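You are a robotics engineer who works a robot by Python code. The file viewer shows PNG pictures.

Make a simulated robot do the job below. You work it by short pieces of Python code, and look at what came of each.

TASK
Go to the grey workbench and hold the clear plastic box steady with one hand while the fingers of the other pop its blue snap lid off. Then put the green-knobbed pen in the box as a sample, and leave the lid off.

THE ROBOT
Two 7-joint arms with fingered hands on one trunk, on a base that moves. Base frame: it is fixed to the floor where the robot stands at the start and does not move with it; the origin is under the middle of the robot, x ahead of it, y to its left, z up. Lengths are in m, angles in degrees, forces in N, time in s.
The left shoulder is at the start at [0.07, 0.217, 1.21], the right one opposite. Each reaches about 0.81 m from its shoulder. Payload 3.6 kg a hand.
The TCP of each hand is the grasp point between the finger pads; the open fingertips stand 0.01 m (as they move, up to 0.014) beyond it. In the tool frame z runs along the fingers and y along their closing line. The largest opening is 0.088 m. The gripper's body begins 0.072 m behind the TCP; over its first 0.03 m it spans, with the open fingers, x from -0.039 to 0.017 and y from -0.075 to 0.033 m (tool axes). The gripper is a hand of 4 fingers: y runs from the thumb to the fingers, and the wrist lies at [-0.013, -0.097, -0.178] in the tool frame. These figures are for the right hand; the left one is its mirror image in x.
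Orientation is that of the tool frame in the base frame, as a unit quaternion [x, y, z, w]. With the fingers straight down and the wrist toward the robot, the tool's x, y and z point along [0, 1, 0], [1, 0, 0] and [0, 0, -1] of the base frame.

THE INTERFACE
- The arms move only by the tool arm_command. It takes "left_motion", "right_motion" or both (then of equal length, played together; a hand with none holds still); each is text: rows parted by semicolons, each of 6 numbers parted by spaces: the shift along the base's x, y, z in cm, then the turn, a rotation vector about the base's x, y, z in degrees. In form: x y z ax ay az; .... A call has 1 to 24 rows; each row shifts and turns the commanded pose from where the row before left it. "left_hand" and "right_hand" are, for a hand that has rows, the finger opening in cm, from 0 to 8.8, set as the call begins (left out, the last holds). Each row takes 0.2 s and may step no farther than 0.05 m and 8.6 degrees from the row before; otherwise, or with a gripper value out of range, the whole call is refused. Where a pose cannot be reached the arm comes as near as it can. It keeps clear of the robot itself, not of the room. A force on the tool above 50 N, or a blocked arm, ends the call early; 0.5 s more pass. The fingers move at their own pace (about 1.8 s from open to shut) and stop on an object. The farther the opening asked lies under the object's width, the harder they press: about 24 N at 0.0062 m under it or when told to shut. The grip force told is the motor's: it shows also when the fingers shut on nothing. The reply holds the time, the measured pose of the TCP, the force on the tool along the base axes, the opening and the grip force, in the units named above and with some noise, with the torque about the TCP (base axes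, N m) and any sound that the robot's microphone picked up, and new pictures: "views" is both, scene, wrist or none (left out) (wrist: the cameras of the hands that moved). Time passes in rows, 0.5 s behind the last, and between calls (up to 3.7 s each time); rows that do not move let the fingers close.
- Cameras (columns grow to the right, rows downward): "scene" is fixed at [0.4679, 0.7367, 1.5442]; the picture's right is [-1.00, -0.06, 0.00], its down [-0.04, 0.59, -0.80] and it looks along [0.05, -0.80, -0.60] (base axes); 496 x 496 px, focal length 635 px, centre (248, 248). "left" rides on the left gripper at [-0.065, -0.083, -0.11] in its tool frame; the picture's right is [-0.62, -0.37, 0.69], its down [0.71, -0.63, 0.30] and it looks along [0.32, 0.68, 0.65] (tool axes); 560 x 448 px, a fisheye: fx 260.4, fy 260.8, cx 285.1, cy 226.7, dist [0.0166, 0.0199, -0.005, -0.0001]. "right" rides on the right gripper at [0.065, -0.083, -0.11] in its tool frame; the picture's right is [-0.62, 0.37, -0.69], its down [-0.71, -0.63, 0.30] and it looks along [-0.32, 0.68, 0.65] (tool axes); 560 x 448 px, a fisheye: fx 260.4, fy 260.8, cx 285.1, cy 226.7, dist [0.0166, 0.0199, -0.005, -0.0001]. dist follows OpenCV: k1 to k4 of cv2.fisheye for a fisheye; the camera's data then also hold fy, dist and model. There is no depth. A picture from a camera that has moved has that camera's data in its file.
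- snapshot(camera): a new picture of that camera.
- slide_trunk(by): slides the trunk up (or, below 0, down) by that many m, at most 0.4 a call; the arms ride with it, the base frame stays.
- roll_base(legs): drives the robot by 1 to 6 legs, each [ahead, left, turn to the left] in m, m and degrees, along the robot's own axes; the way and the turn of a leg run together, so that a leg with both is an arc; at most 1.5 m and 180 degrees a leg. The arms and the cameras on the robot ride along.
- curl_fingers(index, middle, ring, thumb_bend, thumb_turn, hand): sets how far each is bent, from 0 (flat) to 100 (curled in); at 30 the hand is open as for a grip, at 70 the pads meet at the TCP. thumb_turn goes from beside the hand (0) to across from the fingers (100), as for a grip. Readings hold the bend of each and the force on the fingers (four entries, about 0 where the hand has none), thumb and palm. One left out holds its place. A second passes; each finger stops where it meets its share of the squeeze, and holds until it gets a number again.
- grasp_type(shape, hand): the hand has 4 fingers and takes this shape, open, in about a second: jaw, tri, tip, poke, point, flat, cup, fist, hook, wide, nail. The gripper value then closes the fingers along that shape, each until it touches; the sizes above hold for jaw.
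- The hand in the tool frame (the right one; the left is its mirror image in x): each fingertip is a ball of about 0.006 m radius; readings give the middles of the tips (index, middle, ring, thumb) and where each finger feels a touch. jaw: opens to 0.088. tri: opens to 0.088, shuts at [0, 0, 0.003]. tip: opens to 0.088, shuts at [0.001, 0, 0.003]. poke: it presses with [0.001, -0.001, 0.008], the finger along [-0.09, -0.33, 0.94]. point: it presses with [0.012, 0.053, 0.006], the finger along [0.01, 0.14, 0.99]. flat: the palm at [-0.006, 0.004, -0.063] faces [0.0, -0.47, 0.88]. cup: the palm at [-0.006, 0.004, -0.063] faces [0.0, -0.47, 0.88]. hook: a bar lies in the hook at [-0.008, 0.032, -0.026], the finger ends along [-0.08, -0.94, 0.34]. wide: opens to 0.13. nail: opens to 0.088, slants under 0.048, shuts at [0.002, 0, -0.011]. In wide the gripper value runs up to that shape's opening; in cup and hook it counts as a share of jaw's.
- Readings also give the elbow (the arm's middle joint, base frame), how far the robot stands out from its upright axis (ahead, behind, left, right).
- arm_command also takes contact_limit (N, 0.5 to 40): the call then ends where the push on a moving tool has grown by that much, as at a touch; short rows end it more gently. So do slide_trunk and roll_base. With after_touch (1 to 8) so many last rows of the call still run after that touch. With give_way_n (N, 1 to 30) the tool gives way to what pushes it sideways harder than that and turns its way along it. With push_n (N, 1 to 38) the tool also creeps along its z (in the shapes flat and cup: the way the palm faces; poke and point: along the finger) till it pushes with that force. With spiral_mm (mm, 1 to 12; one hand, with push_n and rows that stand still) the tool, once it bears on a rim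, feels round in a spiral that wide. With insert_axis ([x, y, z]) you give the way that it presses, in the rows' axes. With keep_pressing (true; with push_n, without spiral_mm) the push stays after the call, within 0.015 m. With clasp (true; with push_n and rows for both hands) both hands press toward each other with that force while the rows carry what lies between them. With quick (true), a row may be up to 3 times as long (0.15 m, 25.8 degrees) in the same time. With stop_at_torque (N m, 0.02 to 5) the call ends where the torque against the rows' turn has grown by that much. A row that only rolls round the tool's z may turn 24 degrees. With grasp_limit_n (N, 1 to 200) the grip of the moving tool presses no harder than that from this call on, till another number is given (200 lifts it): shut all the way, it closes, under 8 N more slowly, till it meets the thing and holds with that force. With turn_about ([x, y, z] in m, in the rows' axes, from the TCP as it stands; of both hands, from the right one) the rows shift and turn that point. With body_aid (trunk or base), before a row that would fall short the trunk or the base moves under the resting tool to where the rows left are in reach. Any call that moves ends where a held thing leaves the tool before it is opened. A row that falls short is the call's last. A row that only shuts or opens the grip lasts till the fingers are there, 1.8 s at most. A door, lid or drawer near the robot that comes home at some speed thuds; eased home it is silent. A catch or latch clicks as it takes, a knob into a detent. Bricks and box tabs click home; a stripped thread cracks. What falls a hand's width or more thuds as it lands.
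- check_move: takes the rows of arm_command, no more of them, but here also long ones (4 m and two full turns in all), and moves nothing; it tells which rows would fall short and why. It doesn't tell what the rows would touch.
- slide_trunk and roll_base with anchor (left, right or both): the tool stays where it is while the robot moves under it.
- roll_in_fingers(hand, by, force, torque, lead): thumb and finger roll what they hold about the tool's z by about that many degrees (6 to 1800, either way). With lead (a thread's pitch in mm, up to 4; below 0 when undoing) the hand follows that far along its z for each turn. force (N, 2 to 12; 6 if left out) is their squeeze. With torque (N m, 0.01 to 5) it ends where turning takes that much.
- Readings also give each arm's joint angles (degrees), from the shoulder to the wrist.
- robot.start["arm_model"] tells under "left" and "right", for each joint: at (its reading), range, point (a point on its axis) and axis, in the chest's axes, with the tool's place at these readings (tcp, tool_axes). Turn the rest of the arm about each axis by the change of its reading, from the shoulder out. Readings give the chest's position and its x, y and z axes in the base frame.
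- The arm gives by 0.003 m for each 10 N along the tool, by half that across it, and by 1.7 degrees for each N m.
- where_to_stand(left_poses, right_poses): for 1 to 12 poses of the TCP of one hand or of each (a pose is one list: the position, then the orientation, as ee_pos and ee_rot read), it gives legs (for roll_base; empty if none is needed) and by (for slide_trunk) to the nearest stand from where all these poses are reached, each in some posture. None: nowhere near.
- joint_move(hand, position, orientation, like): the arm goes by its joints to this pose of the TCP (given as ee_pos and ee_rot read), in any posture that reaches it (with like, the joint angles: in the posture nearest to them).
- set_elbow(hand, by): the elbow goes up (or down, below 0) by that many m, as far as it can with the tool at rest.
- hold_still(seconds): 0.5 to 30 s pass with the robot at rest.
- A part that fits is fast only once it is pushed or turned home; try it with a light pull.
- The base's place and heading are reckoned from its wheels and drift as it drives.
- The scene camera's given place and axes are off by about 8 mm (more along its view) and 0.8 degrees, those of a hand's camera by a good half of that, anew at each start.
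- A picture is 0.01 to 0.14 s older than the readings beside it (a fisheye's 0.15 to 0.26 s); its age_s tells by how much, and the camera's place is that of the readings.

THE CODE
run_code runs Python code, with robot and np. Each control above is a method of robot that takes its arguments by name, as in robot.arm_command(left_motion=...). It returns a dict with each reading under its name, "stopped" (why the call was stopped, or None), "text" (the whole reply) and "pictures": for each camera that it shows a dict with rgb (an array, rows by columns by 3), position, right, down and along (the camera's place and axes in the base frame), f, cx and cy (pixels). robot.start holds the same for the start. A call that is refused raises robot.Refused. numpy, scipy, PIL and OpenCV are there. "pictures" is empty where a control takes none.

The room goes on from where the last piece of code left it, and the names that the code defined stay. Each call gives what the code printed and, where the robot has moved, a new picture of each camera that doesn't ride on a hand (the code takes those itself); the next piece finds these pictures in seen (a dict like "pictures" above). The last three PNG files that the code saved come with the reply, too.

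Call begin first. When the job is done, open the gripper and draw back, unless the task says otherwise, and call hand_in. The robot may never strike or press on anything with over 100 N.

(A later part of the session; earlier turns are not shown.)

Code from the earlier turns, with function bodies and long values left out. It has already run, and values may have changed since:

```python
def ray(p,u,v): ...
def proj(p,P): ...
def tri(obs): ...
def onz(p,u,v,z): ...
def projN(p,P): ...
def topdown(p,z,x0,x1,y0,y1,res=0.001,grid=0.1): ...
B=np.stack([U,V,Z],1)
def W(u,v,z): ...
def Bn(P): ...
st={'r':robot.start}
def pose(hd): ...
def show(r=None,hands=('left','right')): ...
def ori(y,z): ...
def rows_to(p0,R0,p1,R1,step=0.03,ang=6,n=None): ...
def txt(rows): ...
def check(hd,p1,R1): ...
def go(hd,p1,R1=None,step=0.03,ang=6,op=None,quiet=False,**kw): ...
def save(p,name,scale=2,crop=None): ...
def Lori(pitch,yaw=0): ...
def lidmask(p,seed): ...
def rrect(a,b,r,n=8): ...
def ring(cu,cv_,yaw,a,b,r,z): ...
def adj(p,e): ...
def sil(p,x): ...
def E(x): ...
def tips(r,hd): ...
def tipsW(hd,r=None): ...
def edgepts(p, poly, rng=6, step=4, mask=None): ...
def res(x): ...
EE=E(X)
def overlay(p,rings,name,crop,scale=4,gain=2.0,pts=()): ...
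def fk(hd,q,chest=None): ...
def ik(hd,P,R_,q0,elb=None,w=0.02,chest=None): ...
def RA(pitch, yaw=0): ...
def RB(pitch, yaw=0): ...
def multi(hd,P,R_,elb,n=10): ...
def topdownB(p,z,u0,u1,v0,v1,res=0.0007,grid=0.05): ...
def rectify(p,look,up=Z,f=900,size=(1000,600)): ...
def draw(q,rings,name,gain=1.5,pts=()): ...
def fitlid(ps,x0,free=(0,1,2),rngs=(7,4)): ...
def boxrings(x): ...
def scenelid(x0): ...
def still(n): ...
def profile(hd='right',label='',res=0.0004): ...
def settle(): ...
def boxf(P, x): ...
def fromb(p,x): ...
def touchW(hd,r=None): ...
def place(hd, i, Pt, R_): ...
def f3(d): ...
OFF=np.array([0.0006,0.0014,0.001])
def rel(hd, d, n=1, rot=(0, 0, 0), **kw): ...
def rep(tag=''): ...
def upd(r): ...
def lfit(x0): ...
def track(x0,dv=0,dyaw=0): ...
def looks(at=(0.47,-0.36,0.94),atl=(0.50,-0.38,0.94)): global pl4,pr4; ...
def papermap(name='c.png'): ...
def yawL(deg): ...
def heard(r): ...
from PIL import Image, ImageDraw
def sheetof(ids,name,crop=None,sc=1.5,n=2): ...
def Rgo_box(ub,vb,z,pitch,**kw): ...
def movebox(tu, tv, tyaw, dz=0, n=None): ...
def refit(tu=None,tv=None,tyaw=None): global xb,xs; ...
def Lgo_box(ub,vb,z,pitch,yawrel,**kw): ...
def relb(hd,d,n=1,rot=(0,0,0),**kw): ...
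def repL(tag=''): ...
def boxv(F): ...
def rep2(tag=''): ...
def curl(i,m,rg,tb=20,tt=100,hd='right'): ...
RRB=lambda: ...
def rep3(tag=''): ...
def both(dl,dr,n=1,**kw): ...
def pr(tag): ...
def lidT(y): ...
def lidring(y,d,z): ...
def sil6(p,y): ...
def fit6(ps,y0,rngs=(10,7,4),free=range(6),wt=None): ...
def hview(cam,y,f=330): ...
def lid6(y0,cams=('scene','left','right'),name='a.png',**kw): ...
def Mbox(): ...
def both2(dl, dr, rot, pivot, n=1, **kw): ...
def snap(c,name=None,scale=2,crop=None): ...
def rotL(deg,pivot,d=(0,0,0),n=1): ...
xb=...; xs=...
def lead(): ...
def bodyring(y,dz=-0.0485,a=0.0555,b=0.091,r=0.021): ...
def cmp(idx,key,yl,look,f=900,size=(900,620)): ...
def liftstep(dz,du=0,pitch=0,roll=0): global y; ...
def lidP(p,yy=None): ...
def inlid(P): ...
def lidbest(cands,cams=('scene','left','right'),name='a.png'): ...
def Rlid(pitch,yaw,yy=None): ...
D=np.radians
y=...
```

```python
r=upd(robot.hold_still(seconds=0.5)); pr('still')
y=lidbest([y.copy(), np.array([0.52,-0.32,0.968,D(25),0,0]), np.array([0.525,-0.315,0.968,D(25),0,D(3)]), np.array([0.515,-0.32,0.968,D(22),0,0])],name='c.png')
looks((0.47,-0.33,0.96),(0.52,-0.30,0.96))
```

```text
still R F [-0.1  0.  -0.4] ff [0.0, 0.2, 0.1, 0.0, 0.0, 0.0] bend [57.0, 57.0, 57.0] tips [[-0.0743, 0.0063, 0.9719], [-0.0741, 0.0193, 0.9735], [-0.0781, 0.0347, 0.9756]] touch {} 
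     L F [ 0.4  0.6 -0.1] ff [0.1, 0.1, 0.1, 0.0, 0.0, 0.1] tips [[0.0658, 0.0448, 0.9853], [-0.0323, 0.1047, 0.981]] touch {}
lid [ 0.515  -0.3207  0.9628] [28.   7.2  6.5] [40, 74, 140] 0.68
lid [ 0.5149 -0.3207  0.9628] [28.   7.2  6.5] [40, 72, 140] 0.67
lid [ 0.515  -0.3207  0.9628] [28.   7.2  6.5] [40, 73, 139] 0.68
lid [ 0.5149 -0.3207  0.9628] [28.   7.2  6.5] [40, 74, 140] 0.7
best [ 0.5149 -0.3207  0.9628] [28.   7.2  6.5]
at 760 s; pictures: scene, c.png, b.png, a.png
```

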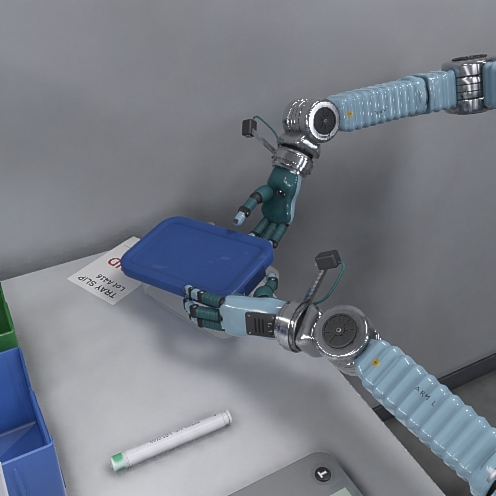

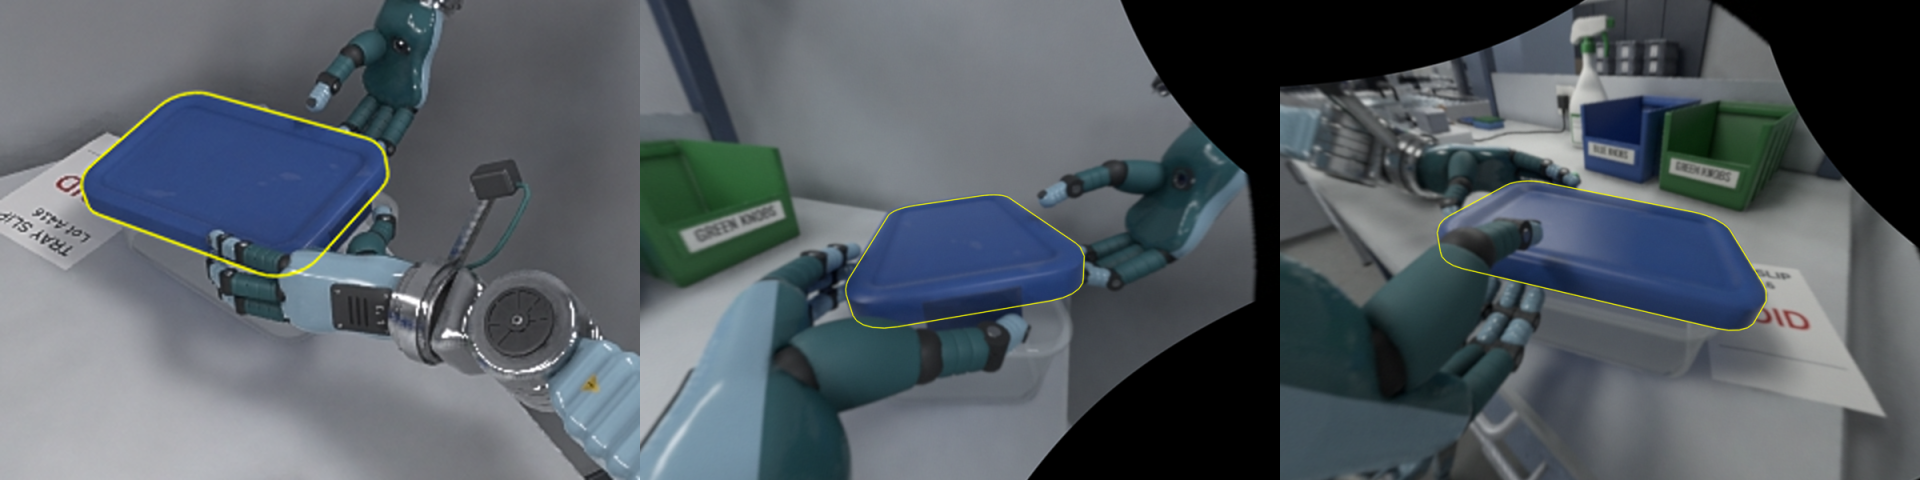

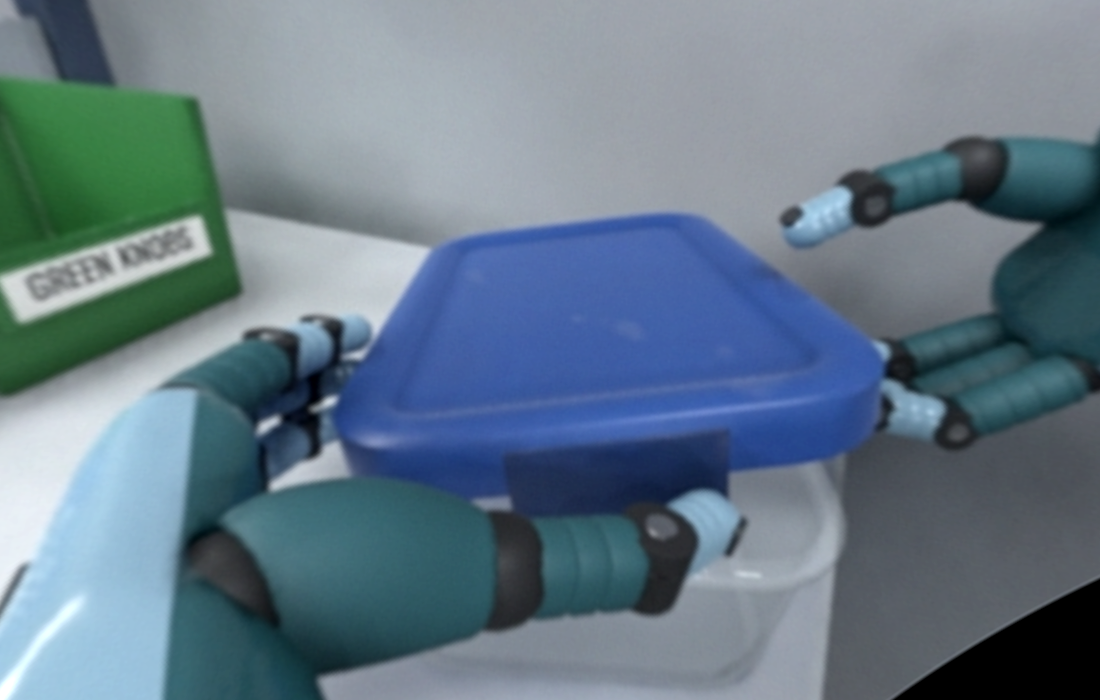

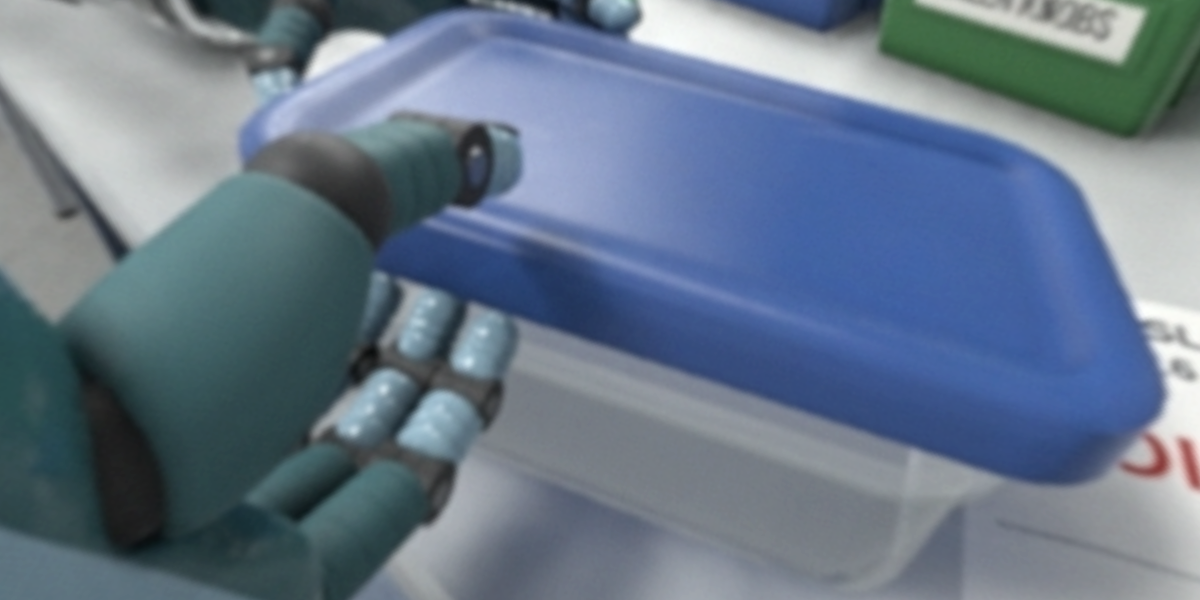

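```python
print('R',[inlid(t).round(4) for t in tipsW('right')])
print('L',[inlid(t).round(4) for t in tipsW('left')])
print(xb, xs, OFF)
print([k for k in st['r'].keys()])
```

```text
R [array([[-0.0738,  0.0297, -0.003 ]]), array([[-0.0718,  0.0427, -0.0028]]), array([[-0.0735,  0.0586, -0.0028]]), array([[-0.072 ,  0.0346,  0.0374]])]
L [array([[0.0681, 0.0496, 0.0243]]), array([[0.0723, 0.0484, 0.0113]]), array([[ 0.0775,  0.0528, -0.0014]]), array([[-0.0184,  0.1216,  0.0009]])]
[ 0.5085 -0.3105  0.3403  0.0694  0.1046  0.0296  0.9496  0.9672] [ 0.5079 -0.3119  0.3393  0.0694  0.1046  0.0296  0.9496  0.9672] [0.0006 0.0014 0.001 ]
['stopped', 'text', 'clock', 'left_ee_pos', 'left_ee_rot', 'left_wrist_force', 'left_mean force', 'left_ft_torque', 'left_opening', 'left_grip_force', 'left_shape', 'left_bend', 'left_finger forces', 'left_fingertips', 'left_joint angles', 'left_elbow', 'right_ee_pos', 'right_ee_rot', 'right_wrist_force', 'right_mean force', 'right_ft_torque', 'right_opening', 'right_grip_force', 'right_shape', 'right_bend', 'right_finger forces', 'right_fingertips', 'right_joint angles', 'right_elbow', 'trunk travel left (down, up)', 'robot x, y, heading', 'stands out', 'chest position', 'chest axes', 'pictures']
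at 760 s; pictures: none, as the robot has not moved
```

```python
c_,Rl=lidT(y)
print('TCP in lid',inlid(Bn(pose('right')[0])))
ud=Rl.apply([1,0,0]); ud[2]=0; ud/=np.linalg.norm(ud)
for k in range(2):
    r=rel('right',ud*0.003+np.array([0,0,0.001]),n=2); pr(f'adv{k}')
r=upd(robot.hold_still(seconds=0.5)); pr('still')
y=lidbest([y.copy(), y+np.array([0.003,0,0.003,0,0,0])],name='c.png')
print('R',inlid(tipsW('right'))); print('L',inlid(tipsW('left')))
looks((0.47,-0.33,0.96),(0.52,-0.30,0.96))
```

```text
TCP in lid [[-0.0757  0.035   0.0169]]
adv0 R F [ 0.8 -0.   0.4] ff [0.0, 0.2, 0.0, 0.1, 0.0, 0.1] bend [57.0, 57.0, 57.0] tips [[-0.0709, 0.0078, 0.9722], [-0.0707, 0.0209, 0.9738], [-0.0746, 0.0362, 0.976]] touch {} 
     L F [ 0.   0.  -0.2] ff [0.1, 0.2, 0.0, 0.0, 0.0, 0.0] tips [[0.0657, 0.0447, 0.9853], [-0.0324, 0.1046, 0.981]] touch {}
adv1 R F [ 0.  -0.4  0. ] ff [0.1, 0.1, 0.1, 0.0, 0.0, 0.1] bend [57.0, 57.0, 57.0] tips [[-0.0673, 0.0069, 0.9738], [-0.0671, 0.0199, 0.9754], [-0.071, 0.0353, 0.9776]] touch {} 
     L F [ 0.1 -0.   0. ] ff [0.1, 0.1, 0.0, 0.1, 0.1, 0.1] tips [[0.0657, 0.0447, 0.9853], [-0.0324, 0.1046, 0.981]] touch {}
still R F [ 0.9  0.7 -0.1] ff [0.1, 0.2, 0.1, 0.0, 0.0, 0.1] bend [57.0, 57.0, 57.0] tips [[-0.0674, 0.0068, 0.9737], [-0.0672, 0.0198, 0.9753], [-0.071, 0.0352, 0.9775]] touch {} 
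     L F [ 0.4  0.5 -0.5] ff [0.1, 0.1, 0.0, 0.1, 0.0, 0.0] tips [[0.0657, 0.0447, 0.9853], [-0.0324, 0.1046, 0.981]] touch {}
lid [ 0.5147 -0.3213  0.9631] [28.6  7.6  7. ] [41, 43, 148] 0.72
lid [ 0.5147 -0.3214  0.9631] [28.6  7.6  7. ] [41, 44, 147] 0.71
best [ 0.5147 -0.3214  0.9631] [28.6  7.6  7. ]
R [[-0.0663  0.0305 -0.0015]
 [-0.0641  0.0435 -0.0013]
 [-0.0656  0.0594 -0.0015]
 [-0.0648  0.0356  0.0389]]
L [[ 0.0688  0.0494  0.0245]
 [ 0.0731  0.0481  0.0115]
 [ 0.0785  0.0524 -0.0012]
 [-0.0167  0.1221 -0.0003]]
at 762 s; pictures: scene, c.png, b.png, a.png
```

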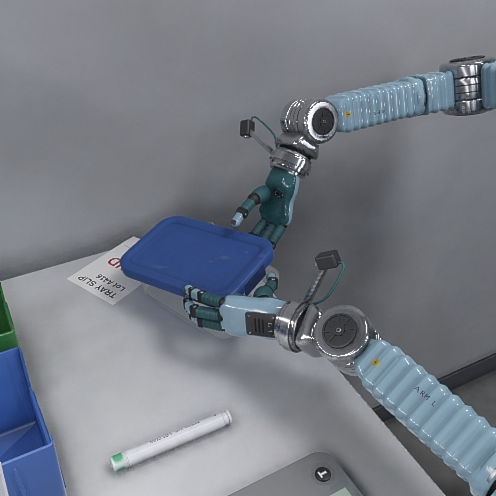

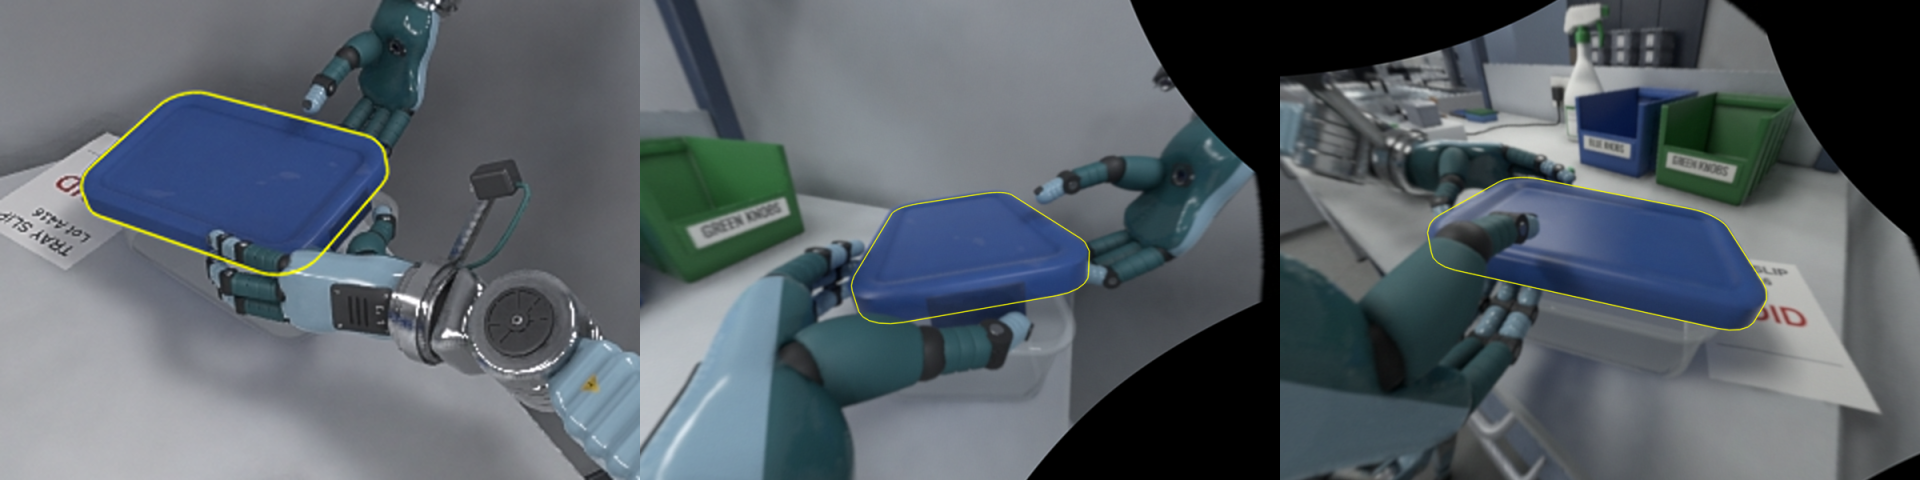

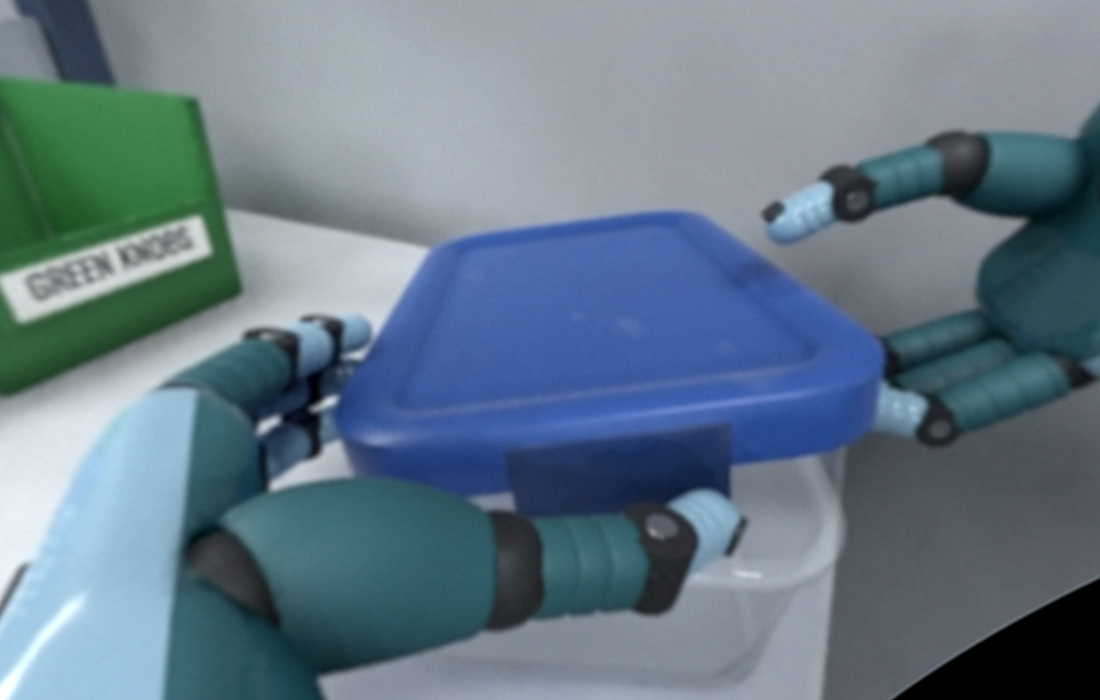

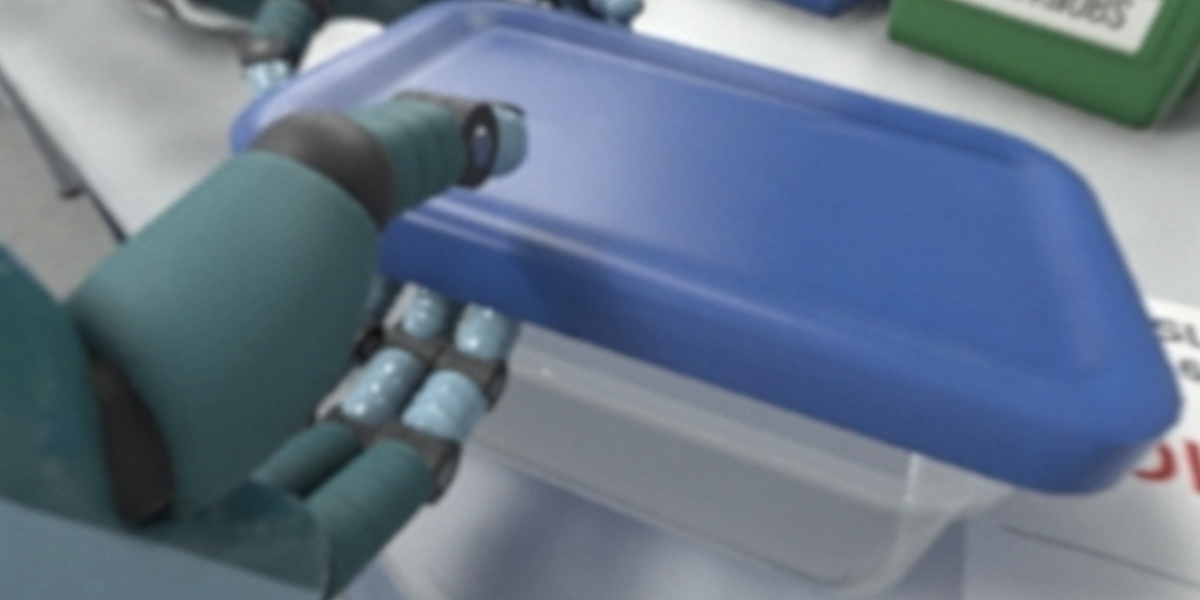

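```python
r=upd(robot.arm_command(right_motion=still(6),right_hand=0,grasp_limit_n=16)); pr('pinch'); print(r['right_opening'],r['right_grip_force'])
r=upd(robot.hold_still(seconds=0.5)); pr('still'); print(r['right_opening'],r['right_grip_force'])
y=lidbest([y.copy(), y+np.array([0,0,0.01,0,0,D(-6)]), y+np.array([0,0,0.005,0,0,D(3)])],name='c.png')
print('R',inlid(tipsW('right'))); print('L',inlid(tipsW('left')))
looks((0.47,-0.33,0.96),(0.52,-0.30,0.96))
```

```text
pinch R F [-1.5 -0.7  0.6] ff [8.9, 3.5, 2.2, 0.0, 15.6, 0.1] bend [65.0, 69.0, 66.0] tips [[-0.0655, 0.0047, 0.9826], [-0.0654, 0.0186, 0.9885], [-0.0694, 0.0322, 0.9877]] touch {0: [-0.0701, 0.0049, 0.9842], 1: [-0.0727, 0.0187, 0.9861], 2: [-0.0753, 0.0318, 0.9877], 3: [-0.0641, 0.0077, 1.0001]} 
     L F [-0.   1.1 -0.5] ff [0.0, 0.1, 0.0, 0.0, 0.0, 0.0] tips [[0.0655, 0.0448, 0.9855], [-0.0324, 0.1049, 0.9808]] touch {}
0.01 15.9
still R F [-0.  -0.9  0.7] ff [8.9, 3.6, 2.4, 0.0, 15.7, 0.0] bend [65.0, 69.0, 66.0] tips [[-0.0654, 0.0046, 0.9824], [-0.0653, 0.0186, 0.9883], [-0.0693, 0.0322, 0.9875]] touch {0: [-0.0704, 0.004, 0.9839], 1: [-0.0729, 0.0192, 0.9855], 2: [-0.0757, 0.0319, 0.9878], 3: [-0.0639, 0.0084, 1.0005]} 
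     L F [0.2 0.  0.5] ff [0.0, 0.1, 0.0, 0.1, 0.0, 0.1] tips [[0.0656, 0.0447, 0.9856], [-0.0323, 0.1049, 0.9809]] touch {}
0.01 15.6
lid [ 0.5142 -0.3223  0.9651] [29.7  7.5  8.7] [42, 71, 154] 0.56
lid [ 0.5142 -0.3223  0.9651] [29.8  7.5  8.8] [42, 73, 154] 0.58
lid [ 0.5142 -0.3223  0.9651] [29.7  7.5  8.8] [42, 74, 154] 0.61
best [ 0.5142 -0.3223  0.9651] [29.7  7.5  8.7]
R [[-0.0643  0.0306  0.0036]
 [-0.0625  0.045   0.008 ]
 [-0.0638  0.0589  0.0052]
 [-0.0654  0.0358  0.0246]]
L [[ 0.0698  0.0485  0.0252]
 [ 0.0745  0.0471  0.0123]
 [ 0.0804  0.0512 -0.0002]
 [-0.0134  0.1229 -0.0023]]
at 764 s; pictures: scene, c.png, b.png, a.png
```

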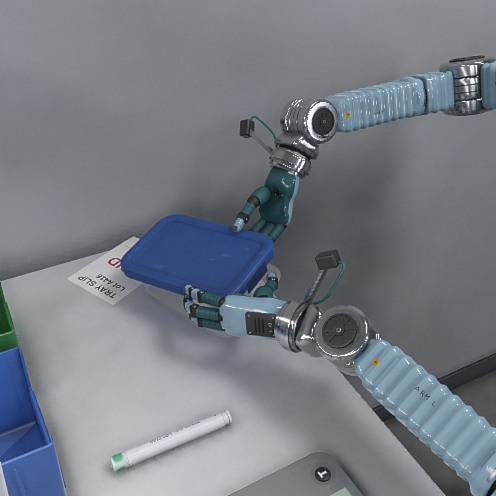

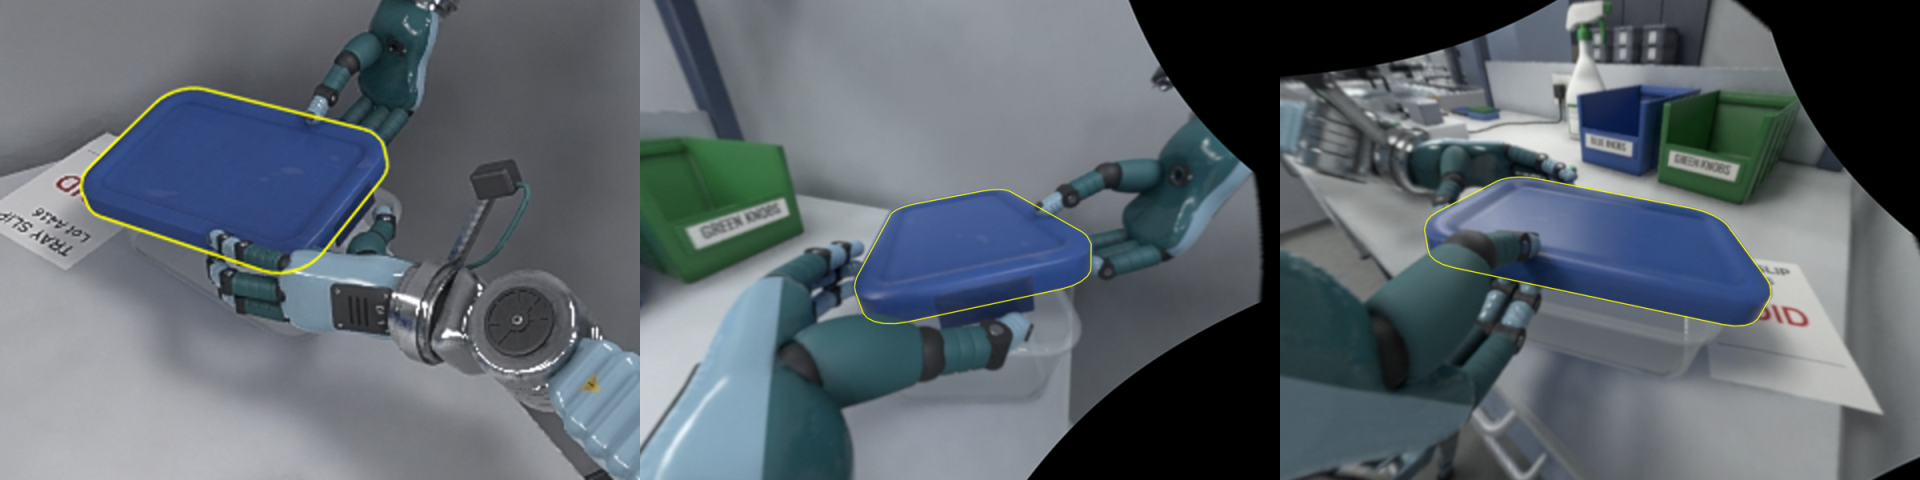

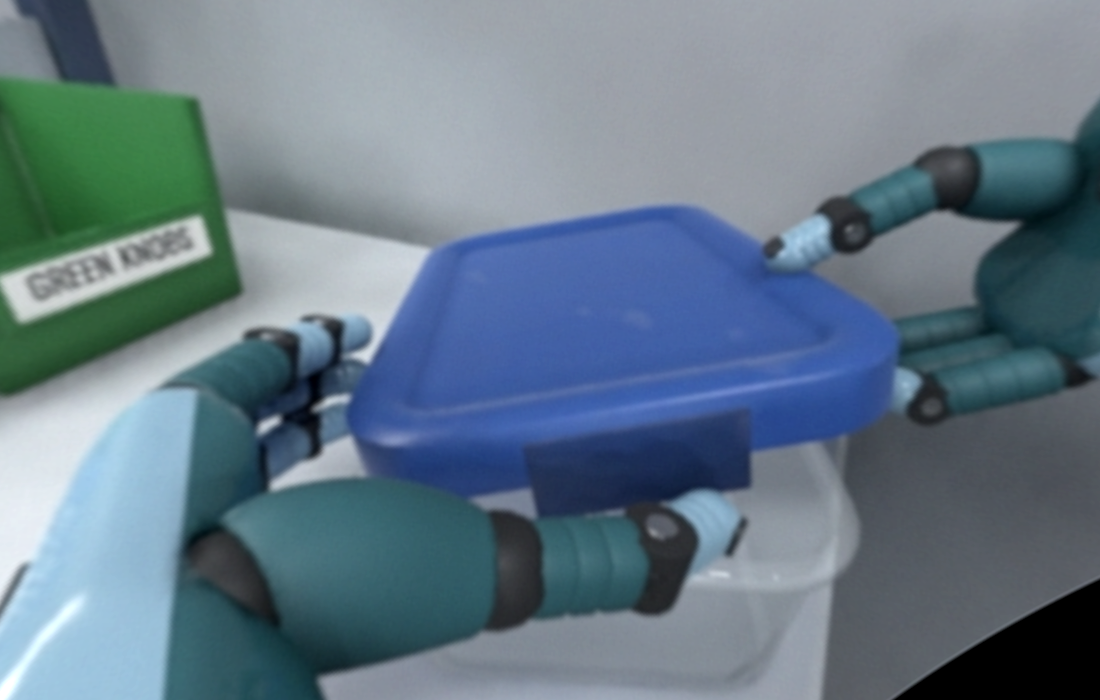

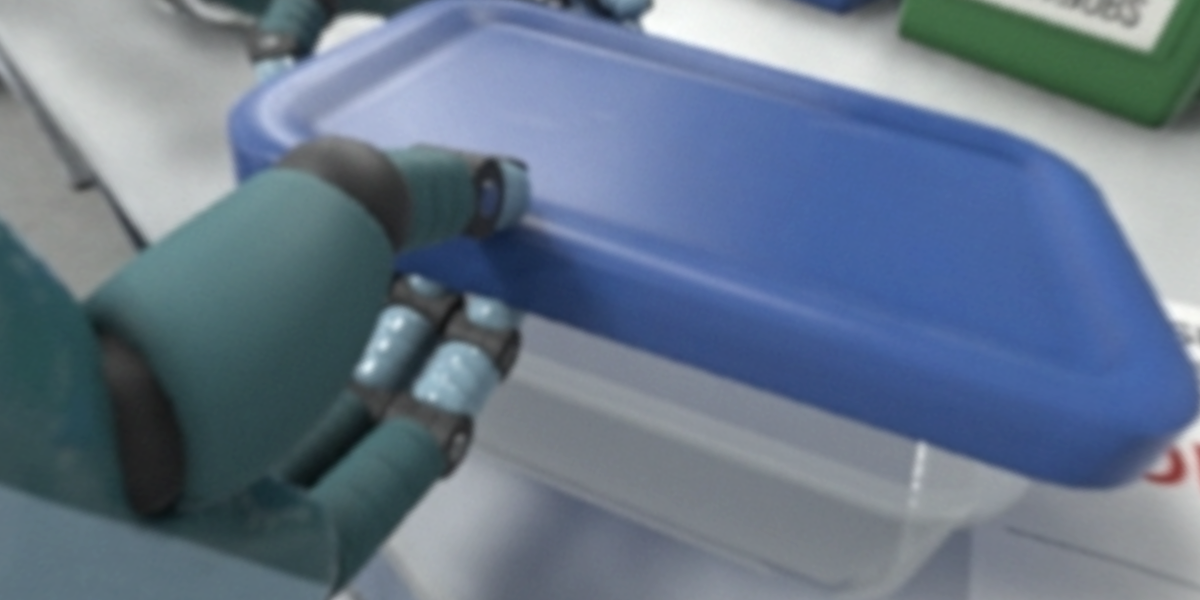

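```python
def ringB(u,v,yaw,a,b,r,z,n=16):
    P=rrect(a,b,r,n); c,s=np.cos(np.radians(yaw)),np.sin(np.radians(yaw))
    Q=np.c_[u+c*P[:,0]-s*P[:,1],v+s*P[:,0]+c*P[:,1],np.full(len(P),z)]
    return Q@B.T
def bodyviz(u,v,yaw,ps=None,name='a.png',f=(2000,520,520)):
    ps=ps or [adj(snap('scene'),EE['S']),adj(snap('left'),EE['L']),adj(snap('right'),EE['R'])]
    ims=[]
    for p,ff in zip(ps,f):
        q=rectify(p,W(u,v,0.93),f=ff,size=(660,560))
        ims.append(np.array(draw(q,[(ringB(u,v,yaw,0.0555,0.091,0.021,0.901),(255,0,0)),(ringB(u,v,yaw,0.065,0.100,0.026,0.963),(0,220,0))],None,gain=1.3)))
    Image.fromarray(np.hstack(ims)).save(name); return ps
ps_=bodyviz(0.505,-0.311,22)
```

```text
at 764 s; pictures: a.png
```

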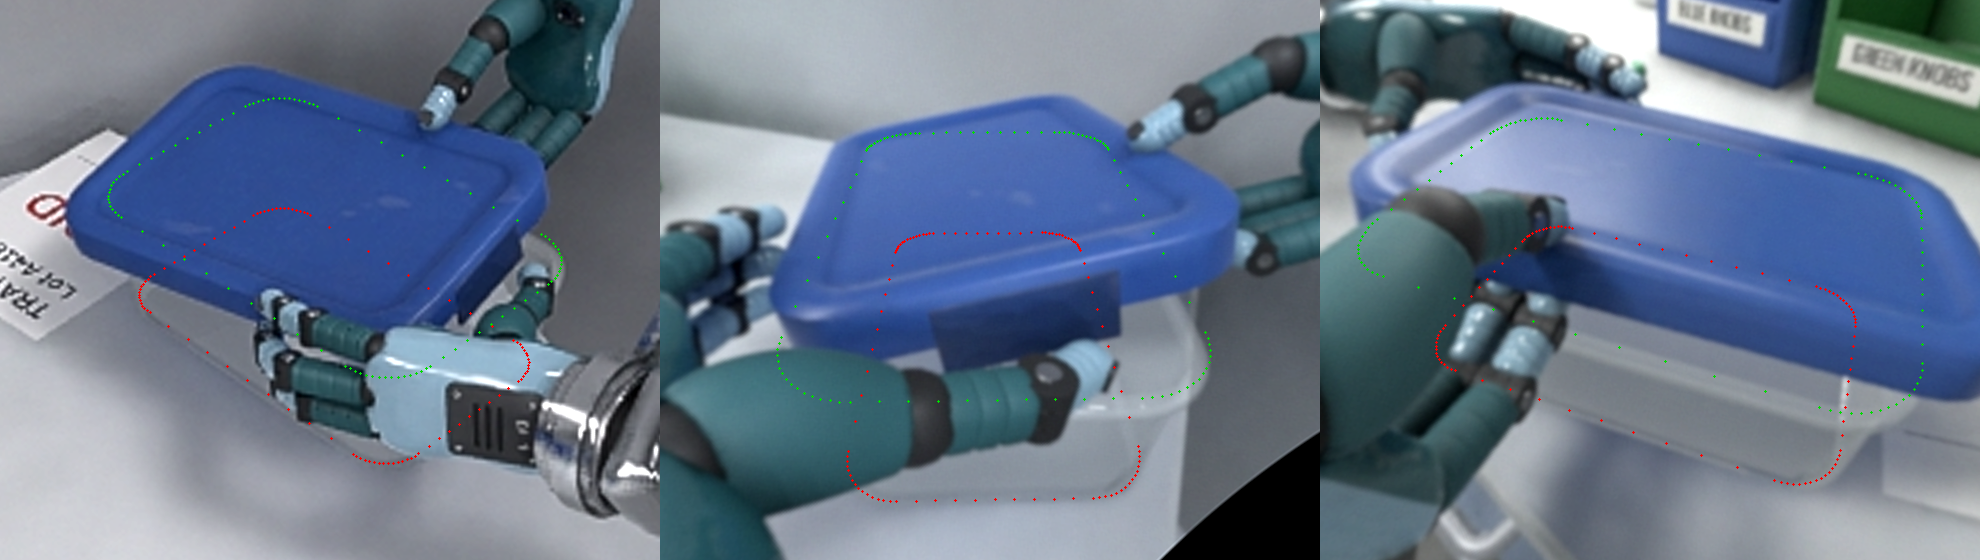

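```python
xb[:3]=[0.505,-0.311,D(22)]
pr('0'); T=boxf(tipsW('left'),xb); print(T.round(4))
d=np.array([0.079-T[0,0],0.115-T[3,1],0]); print(d)
r=relb('left',d,n=2,contact_limit=3); pr('out')
T=boxf(tipsW('left'),xb)
r=relb('left',[0,0,0.936-T[0,2]],n=5,contact_limit=3); pr('down'); print(boxf(tipsW('left'),xb).round(4))
ps_=bodyviz(0.505,-0.311,22)
```

```text
0 R F [-0.1 -0.9  0.7] ff [8.9, 3.6, 2.4, 0.0, 15.7, 0.0] bend [65.0, 69.0, 66.0] tips [[-0.0617, 0.0066, 0.9824], [-0.061, 0.0206, 0.9883], [-0.0644, 0.0343, 0.9875]] touch {0: [-0.0667, 0.0062, 0.9839], 1: [-0.0685, 0.0215, 0.9855], 2: [-0.0708, 0.0343, 0.9878], 3: [-0.0601, 0.0103, 1.0005]} 
     L F [0.2 0.  0.5] ff [0.0, 0.1, 0.0, 0.1, 0.0, 0.1] tips [[0.0709, 0.0409, 0.9856], [-0.0243, 0.1053, 0.9809]] touch {}
[[ 0.0709  0.0409  0.9856]
 [ 0.0735  0.0416  0.9721]
 [ 0.0766  0.0479  0.9595]
 [-0.0243  0.1053  0.9809]]
[0.0081 0.0097 0.    ]
out R F [ 0.2 -1.3 -0.1] ff [9.0, 3.6, 2.4, 0.0, 15.7, 0.0] bend [65.0, 69.0, 66.0] tips [[-0.0616, 0.0067, 0.9823], [-0.0609, 0.0206, 0.9882], [-0.0643, 0.0344, 0.9874]] touch {0: [-0.0668, 0.0064, 0.9846], 1: [-0.0689, 0.0213, 0.9862], 2: [-0.07, 0.0345, 0.9879], 3: [-0.0601, 0.0091, 0.9996]} 
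     L F [-0.8  0.7 -0.3] ff [0.0, 0.0, 0.1, 0.0, 0.1, 0.1] tips [[0.0796, 0.0504, 0.9856], [-0.0157, 0.1147, 0.9813]] touch {}
down R F [ 0.1 -0.6  0.7] ff [8.5, 3.3, 3.0, 0.0, 15.2, 0.0] bend [65.0, 69.0, 67.0] tips [[-0.0618, 0.0066, 0.9823], [-0.0611, 0.0205, 0.9882], [-0.0644, 0.0343, 0.9874]] touch {0: [-0.0671, 0.0064, 0.9836], 1: [-0.0678, 0.0216, 0.986], 2: [-0.0708, 0.0344, 0.9873], 3: [-0.0597, 0.0092, 1.0009]} 
     L F [-0.  -0.5 -0.2] ff [0.1, 0.0, 0.0, 0.1, 0.0, 0.0] tips [[0.0808, 0.0509, 0.9341], [-0.0145, 0.1151, 0.9298]] touch {}
[[ 0.0808  0.0509  0.9341]
 [ 0.0833  0.0516  0.9206]
 [ 0.0865  0.0579  0.908 ]
 [-0.0145  0.1151  0.9298]]
at 767 s; pictures: scene, a.png
```

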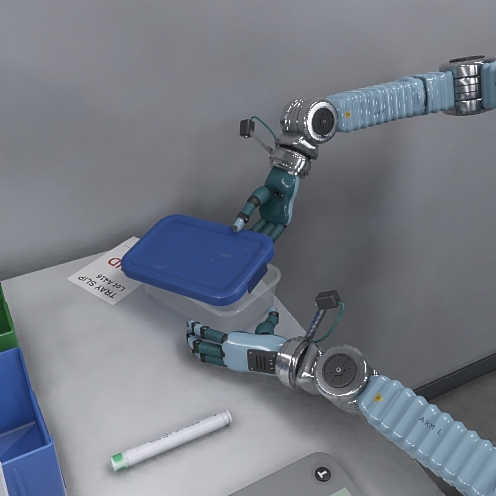

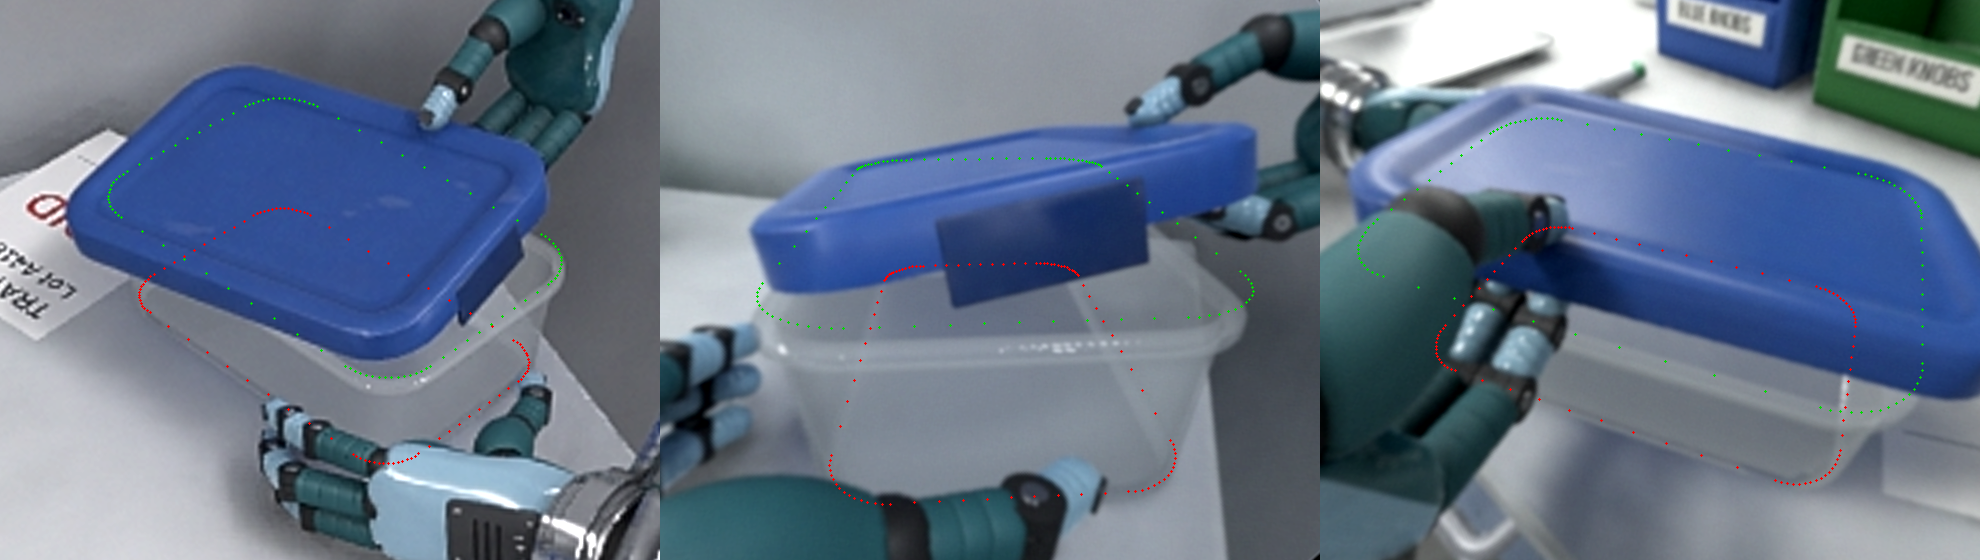

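```python
T=boxf(tipsW('left'),xb)
r=relb('left',[0.0615-T[0,0],0.0985-T[3,1],0.001],n=5,contact_limit=2); pr('in')
# lift the lid, levelling it on the way
for k in range(3):
    r=rel('right',[0,0,0.008],n=2); pr(f'lift{k}')
    if r['stopped']: break
r=upd(robot.hold_still(seconds=0.5))
y=lidbest([y+np.array([0,0,0.024,0,0,0]), y+np.array([0,0,0.015,0,0,D(8)])],name='c.png')
print('R',inlid(tipsW('right')))
ps_=bodyviz(0.505,-0.311,22)
```

```text
in R F [ 0.6 -0.5  0.9] ff [8.0, 3.2, 2.9, 0.0, 14.9, 0.0] bend [66.0, 69.0, 67.0] tips [[-0.0619, 0.0068, 0.9823], [-0.0611, 0.0207, 0.9882], [-0.0645, 0.0345, 0.9874]] touch {0: [-0.0665, 0.0069, 0.9849], 1: [-0.0681, 0.0217, 0.9857], 2: [-0.0718, 0.0341, 0.9867], 3: [-0.0602, 0.0095, 1.0004]} 
     L F [ 0.2  1.2 -0.6] ff [0.0, 0.0, 0.0, 0.0, 0.9, 0.0] tips [[0.0616, 0.0333, 0.9355], [-0.0336, 0.0977, 0.931]] touch {3: [-0.0345, 0.0918, 0.9324]}
lift0 R F [ 0.7 -0.3  1.4] ff [7.7, 3.3, 1.5, 0.0, 13.0, 0.1] bend [67.0, 70.0, 68.0] tips [[-0.064, 0.0084, 0.9912], [-0.0622, 0.0218, 0.9962], [-0.0649, 0.0354, 0.9958]] touch {0: [-0.0682, 0.0081, 0.9919], 1: [-0.0694, 0.0221, 0.9949], 2: [-0.0721, 0.0369, 0.9945], 3: [-0.0615, 0.0114, 1.0073]} 
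     L F [-0.2 -0.  -0.6] ff [0.0, 0.1, 0.1, 0.0, 0.4, 0.1] tips [[0.0615, 0.0332, 0.9355], [-0.0352, 0.0972, 0.9317]] touch {3: [-0.0351, 0.0906, 0.9319]}
lift1 R F [ 0.7 -0.8  0.3] ff [7.4, 3.2, 1.0, 0.1, 12.0, 0.0] bend [67.0, 70.0, 69.0] tips [[-0.0647, 0.0092, 0.9997], [-0.0637, 0.0215, 1.0057], [-0.0653, 0.037, 1.0052]] touch {0: [-0.0703, 0.0094, 1.0003], 1: [-0.0646, 0.0211, 1.0062], 2: [-0.0745, 0.0384, 1.0031], 3: [-0.0622, 0.0122, 1.016]} 
     L F [-0.9 -1.2  0. ] ff [0.0, 0.1, 0.0, 0.1, 0.2, 0.1] tips [[0.0615, 0.0331, 0.9354], [-0.034, 0.0972, 0.9316]] touch {}
lift2 R F [-0.2 -0.   0.8] ff [6.7, 3.6, 0.8, 0.0, 11.6, 0.0] bend [68.0, 70.0, 69.0] tips [[-0.0631, 0.0078, 1.0072], [-0.063, 0.0203, 1.0127], [-0.0652, 0.0346, 1.0128]] touch {0: [-0.0697, 0.0081, 1.007], 1: [-0.0611, 0.0197, 1.0149], 2: [-0.0708, 0.0365, 1.0137], 3: [-0.0611, 0.0114, 1.0225]} 
     L F [ 0.6 -0.2 -0.1] ff [0.1, 0.0, 0.0, 0.0, 0.0, 0.0] tips [[0.0614, 0.033, 0.9353], [-0.0341, 0.0971, 0.9315]] touch {}
lid [ 0.5077 -0.322   0.9762] [31.2  6.6 20.3] [66, 132, 148] 0.7
lid [ 0.5077 -0.322   0.9762] [31.2  6.6 20.4] [63, 132, 148] 0.69
best [ 0.5077 -0.322   0.9762] [31.2  6.6 20.3]
R [[-0.0642  0.0308  0.0056]
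 [-0.0639  0.0436  0.0101]
 [-0.0635  0.0581  0.0086]
 [-0.0679  0.0348  0.0245]]
at 772 s; pictures: scene, c.png, a.png
```

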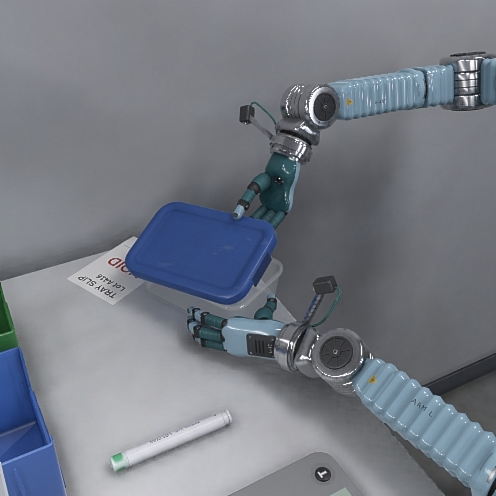

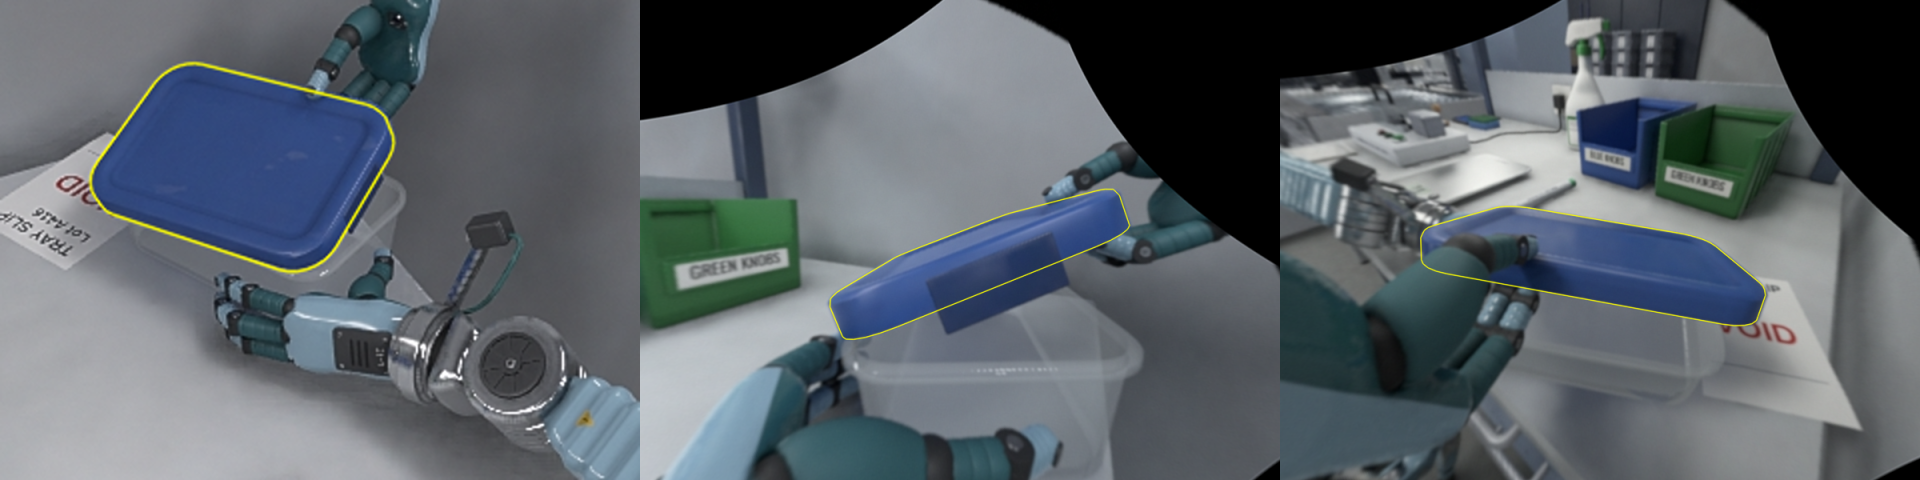

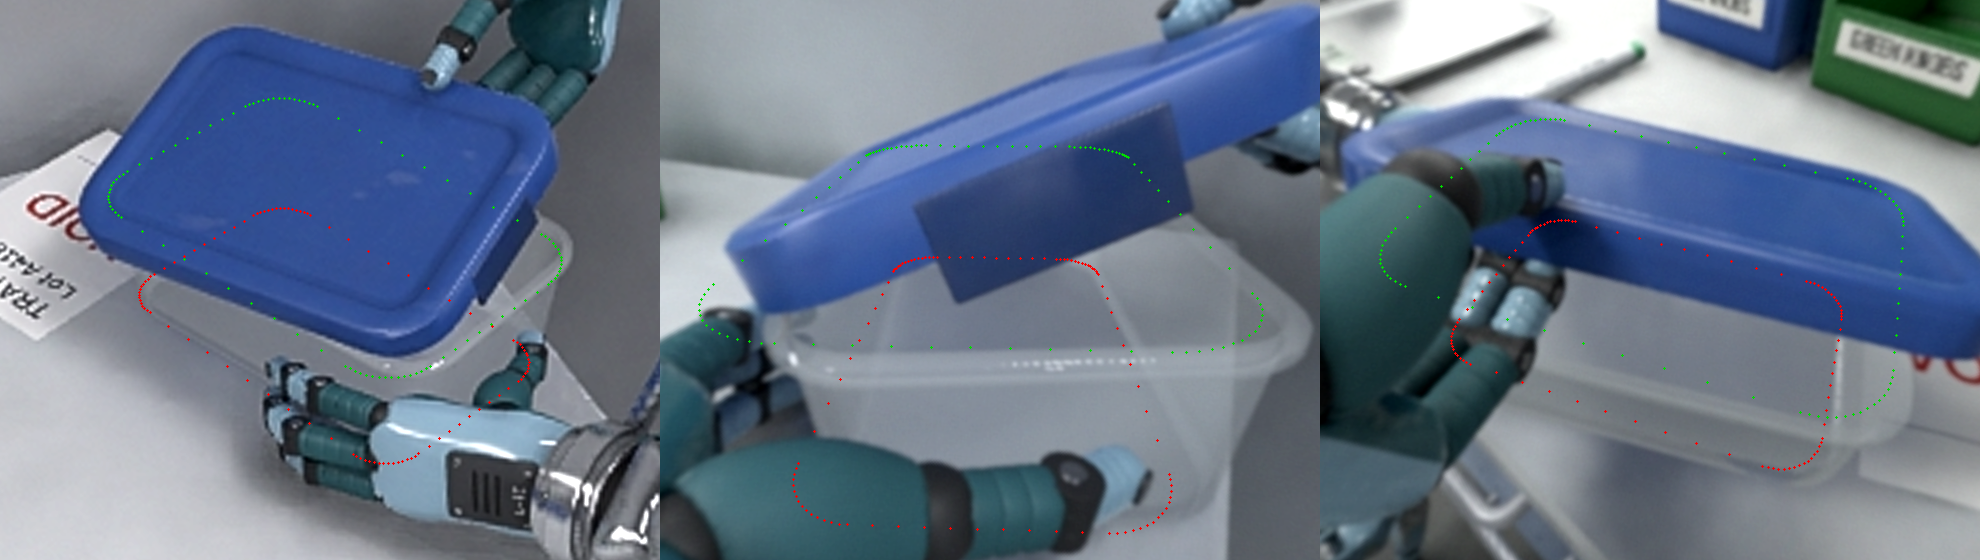

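```python
print('back edge',boxf(np.array([lidP([0.0695,v_,z_]) for v_ in (0.03,0.06,0.08) for z_ in (0,0.014)]),xb).round(4))
print('left end',boxf(np.array([lidP([u_,0.108,-0.007]) for u_ in (-0.025,0.025)]),xb).round(4))
r=relb('left',[0.016,0.015,0],n=2,contact_limit=3); pr('out')
r=relb('left',[0,0,0.034],n=4,contact_limit=3); pr('up')
print('L in lid',inlid(tipsW('left')))
ps_=bodyviz(0.499,-0.314,22)
```

```text
back edge [[0.0583 0.0302 0.9555]
 [0.0634 0.0294 0.9685]
 [0.0542 0.0597 0.9589]
 [0.0592 0.0589 0.9719]
 [0.0514 0.0793 0.9612]
 [0.0564 0.0786 0.9742]]
left end [[-0.0422  0.0912  0.9906]
 [ 0.0039  0.0997  0.9732]]
out R F [-1.1 -0.1 -0.3] ff [7.6, 3.4, 0.8, 0.0, 12.0, 0.1] bend [68.0, 70.0, 69.0] tips [[-0.0631, 0.008, 1.0071], [-0.0618, 0.021, 1.0115], [-0.064, 0.0349, 1.0131]] touch {0: [-0.0697, 0.0071, 1.0072], 1: [-0.0607, 0.0204, 1.0153], 2: [-0.0686, 0.0364, 1.0142], 3: [-0.062, 0.0107, 1.0233]} 
     L F [-0.4 -0.3  0.6] ff [0.0, 0.0, 0.0, 0.0, 0.1, 0.0] tips [[0.0775, 0.0492, 0.9374], [-0.0193, 0.1136, 0.9339]] touch {}
up R F [ 0.2 -0.8 -0.1] ff [7.6, 3.5, 0.9, 0.0, 12.1, 0.1] bend [68.0, 70.0, 69.0] tips [[-0.0632, 0.0079, 1.0071], [-0.0619, 0.021, 1.0115], [-0.064, 0.0348, 1.0131]] touch {0: [-0.0699, 0.0076, 1.0078], 1: [-0.0607, 0.0209, 1.0151], 2: [-0.069, 0.0366, 1.0144], 3: [-0.062, 0.0115, 1.0225]} 
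     L F [-0.7 -0.  -0.6] ff [0.0, 0.0, 0.0, 0.1, 0.0, 0.1] tips [[0.0763, 0.0487, 0.971], [-0.0207, 0.113, 0.9672]] touch {}
L in lid [[ 0.0838  0.0475  0.0198]
 [ 0.091   0.0463  0.0081]
 [ 0.0994  0.0507 -0.0028]
 [ 0.0067  0.1238 -0.0222]]
at 775 s; pictures: scene, a.png
```

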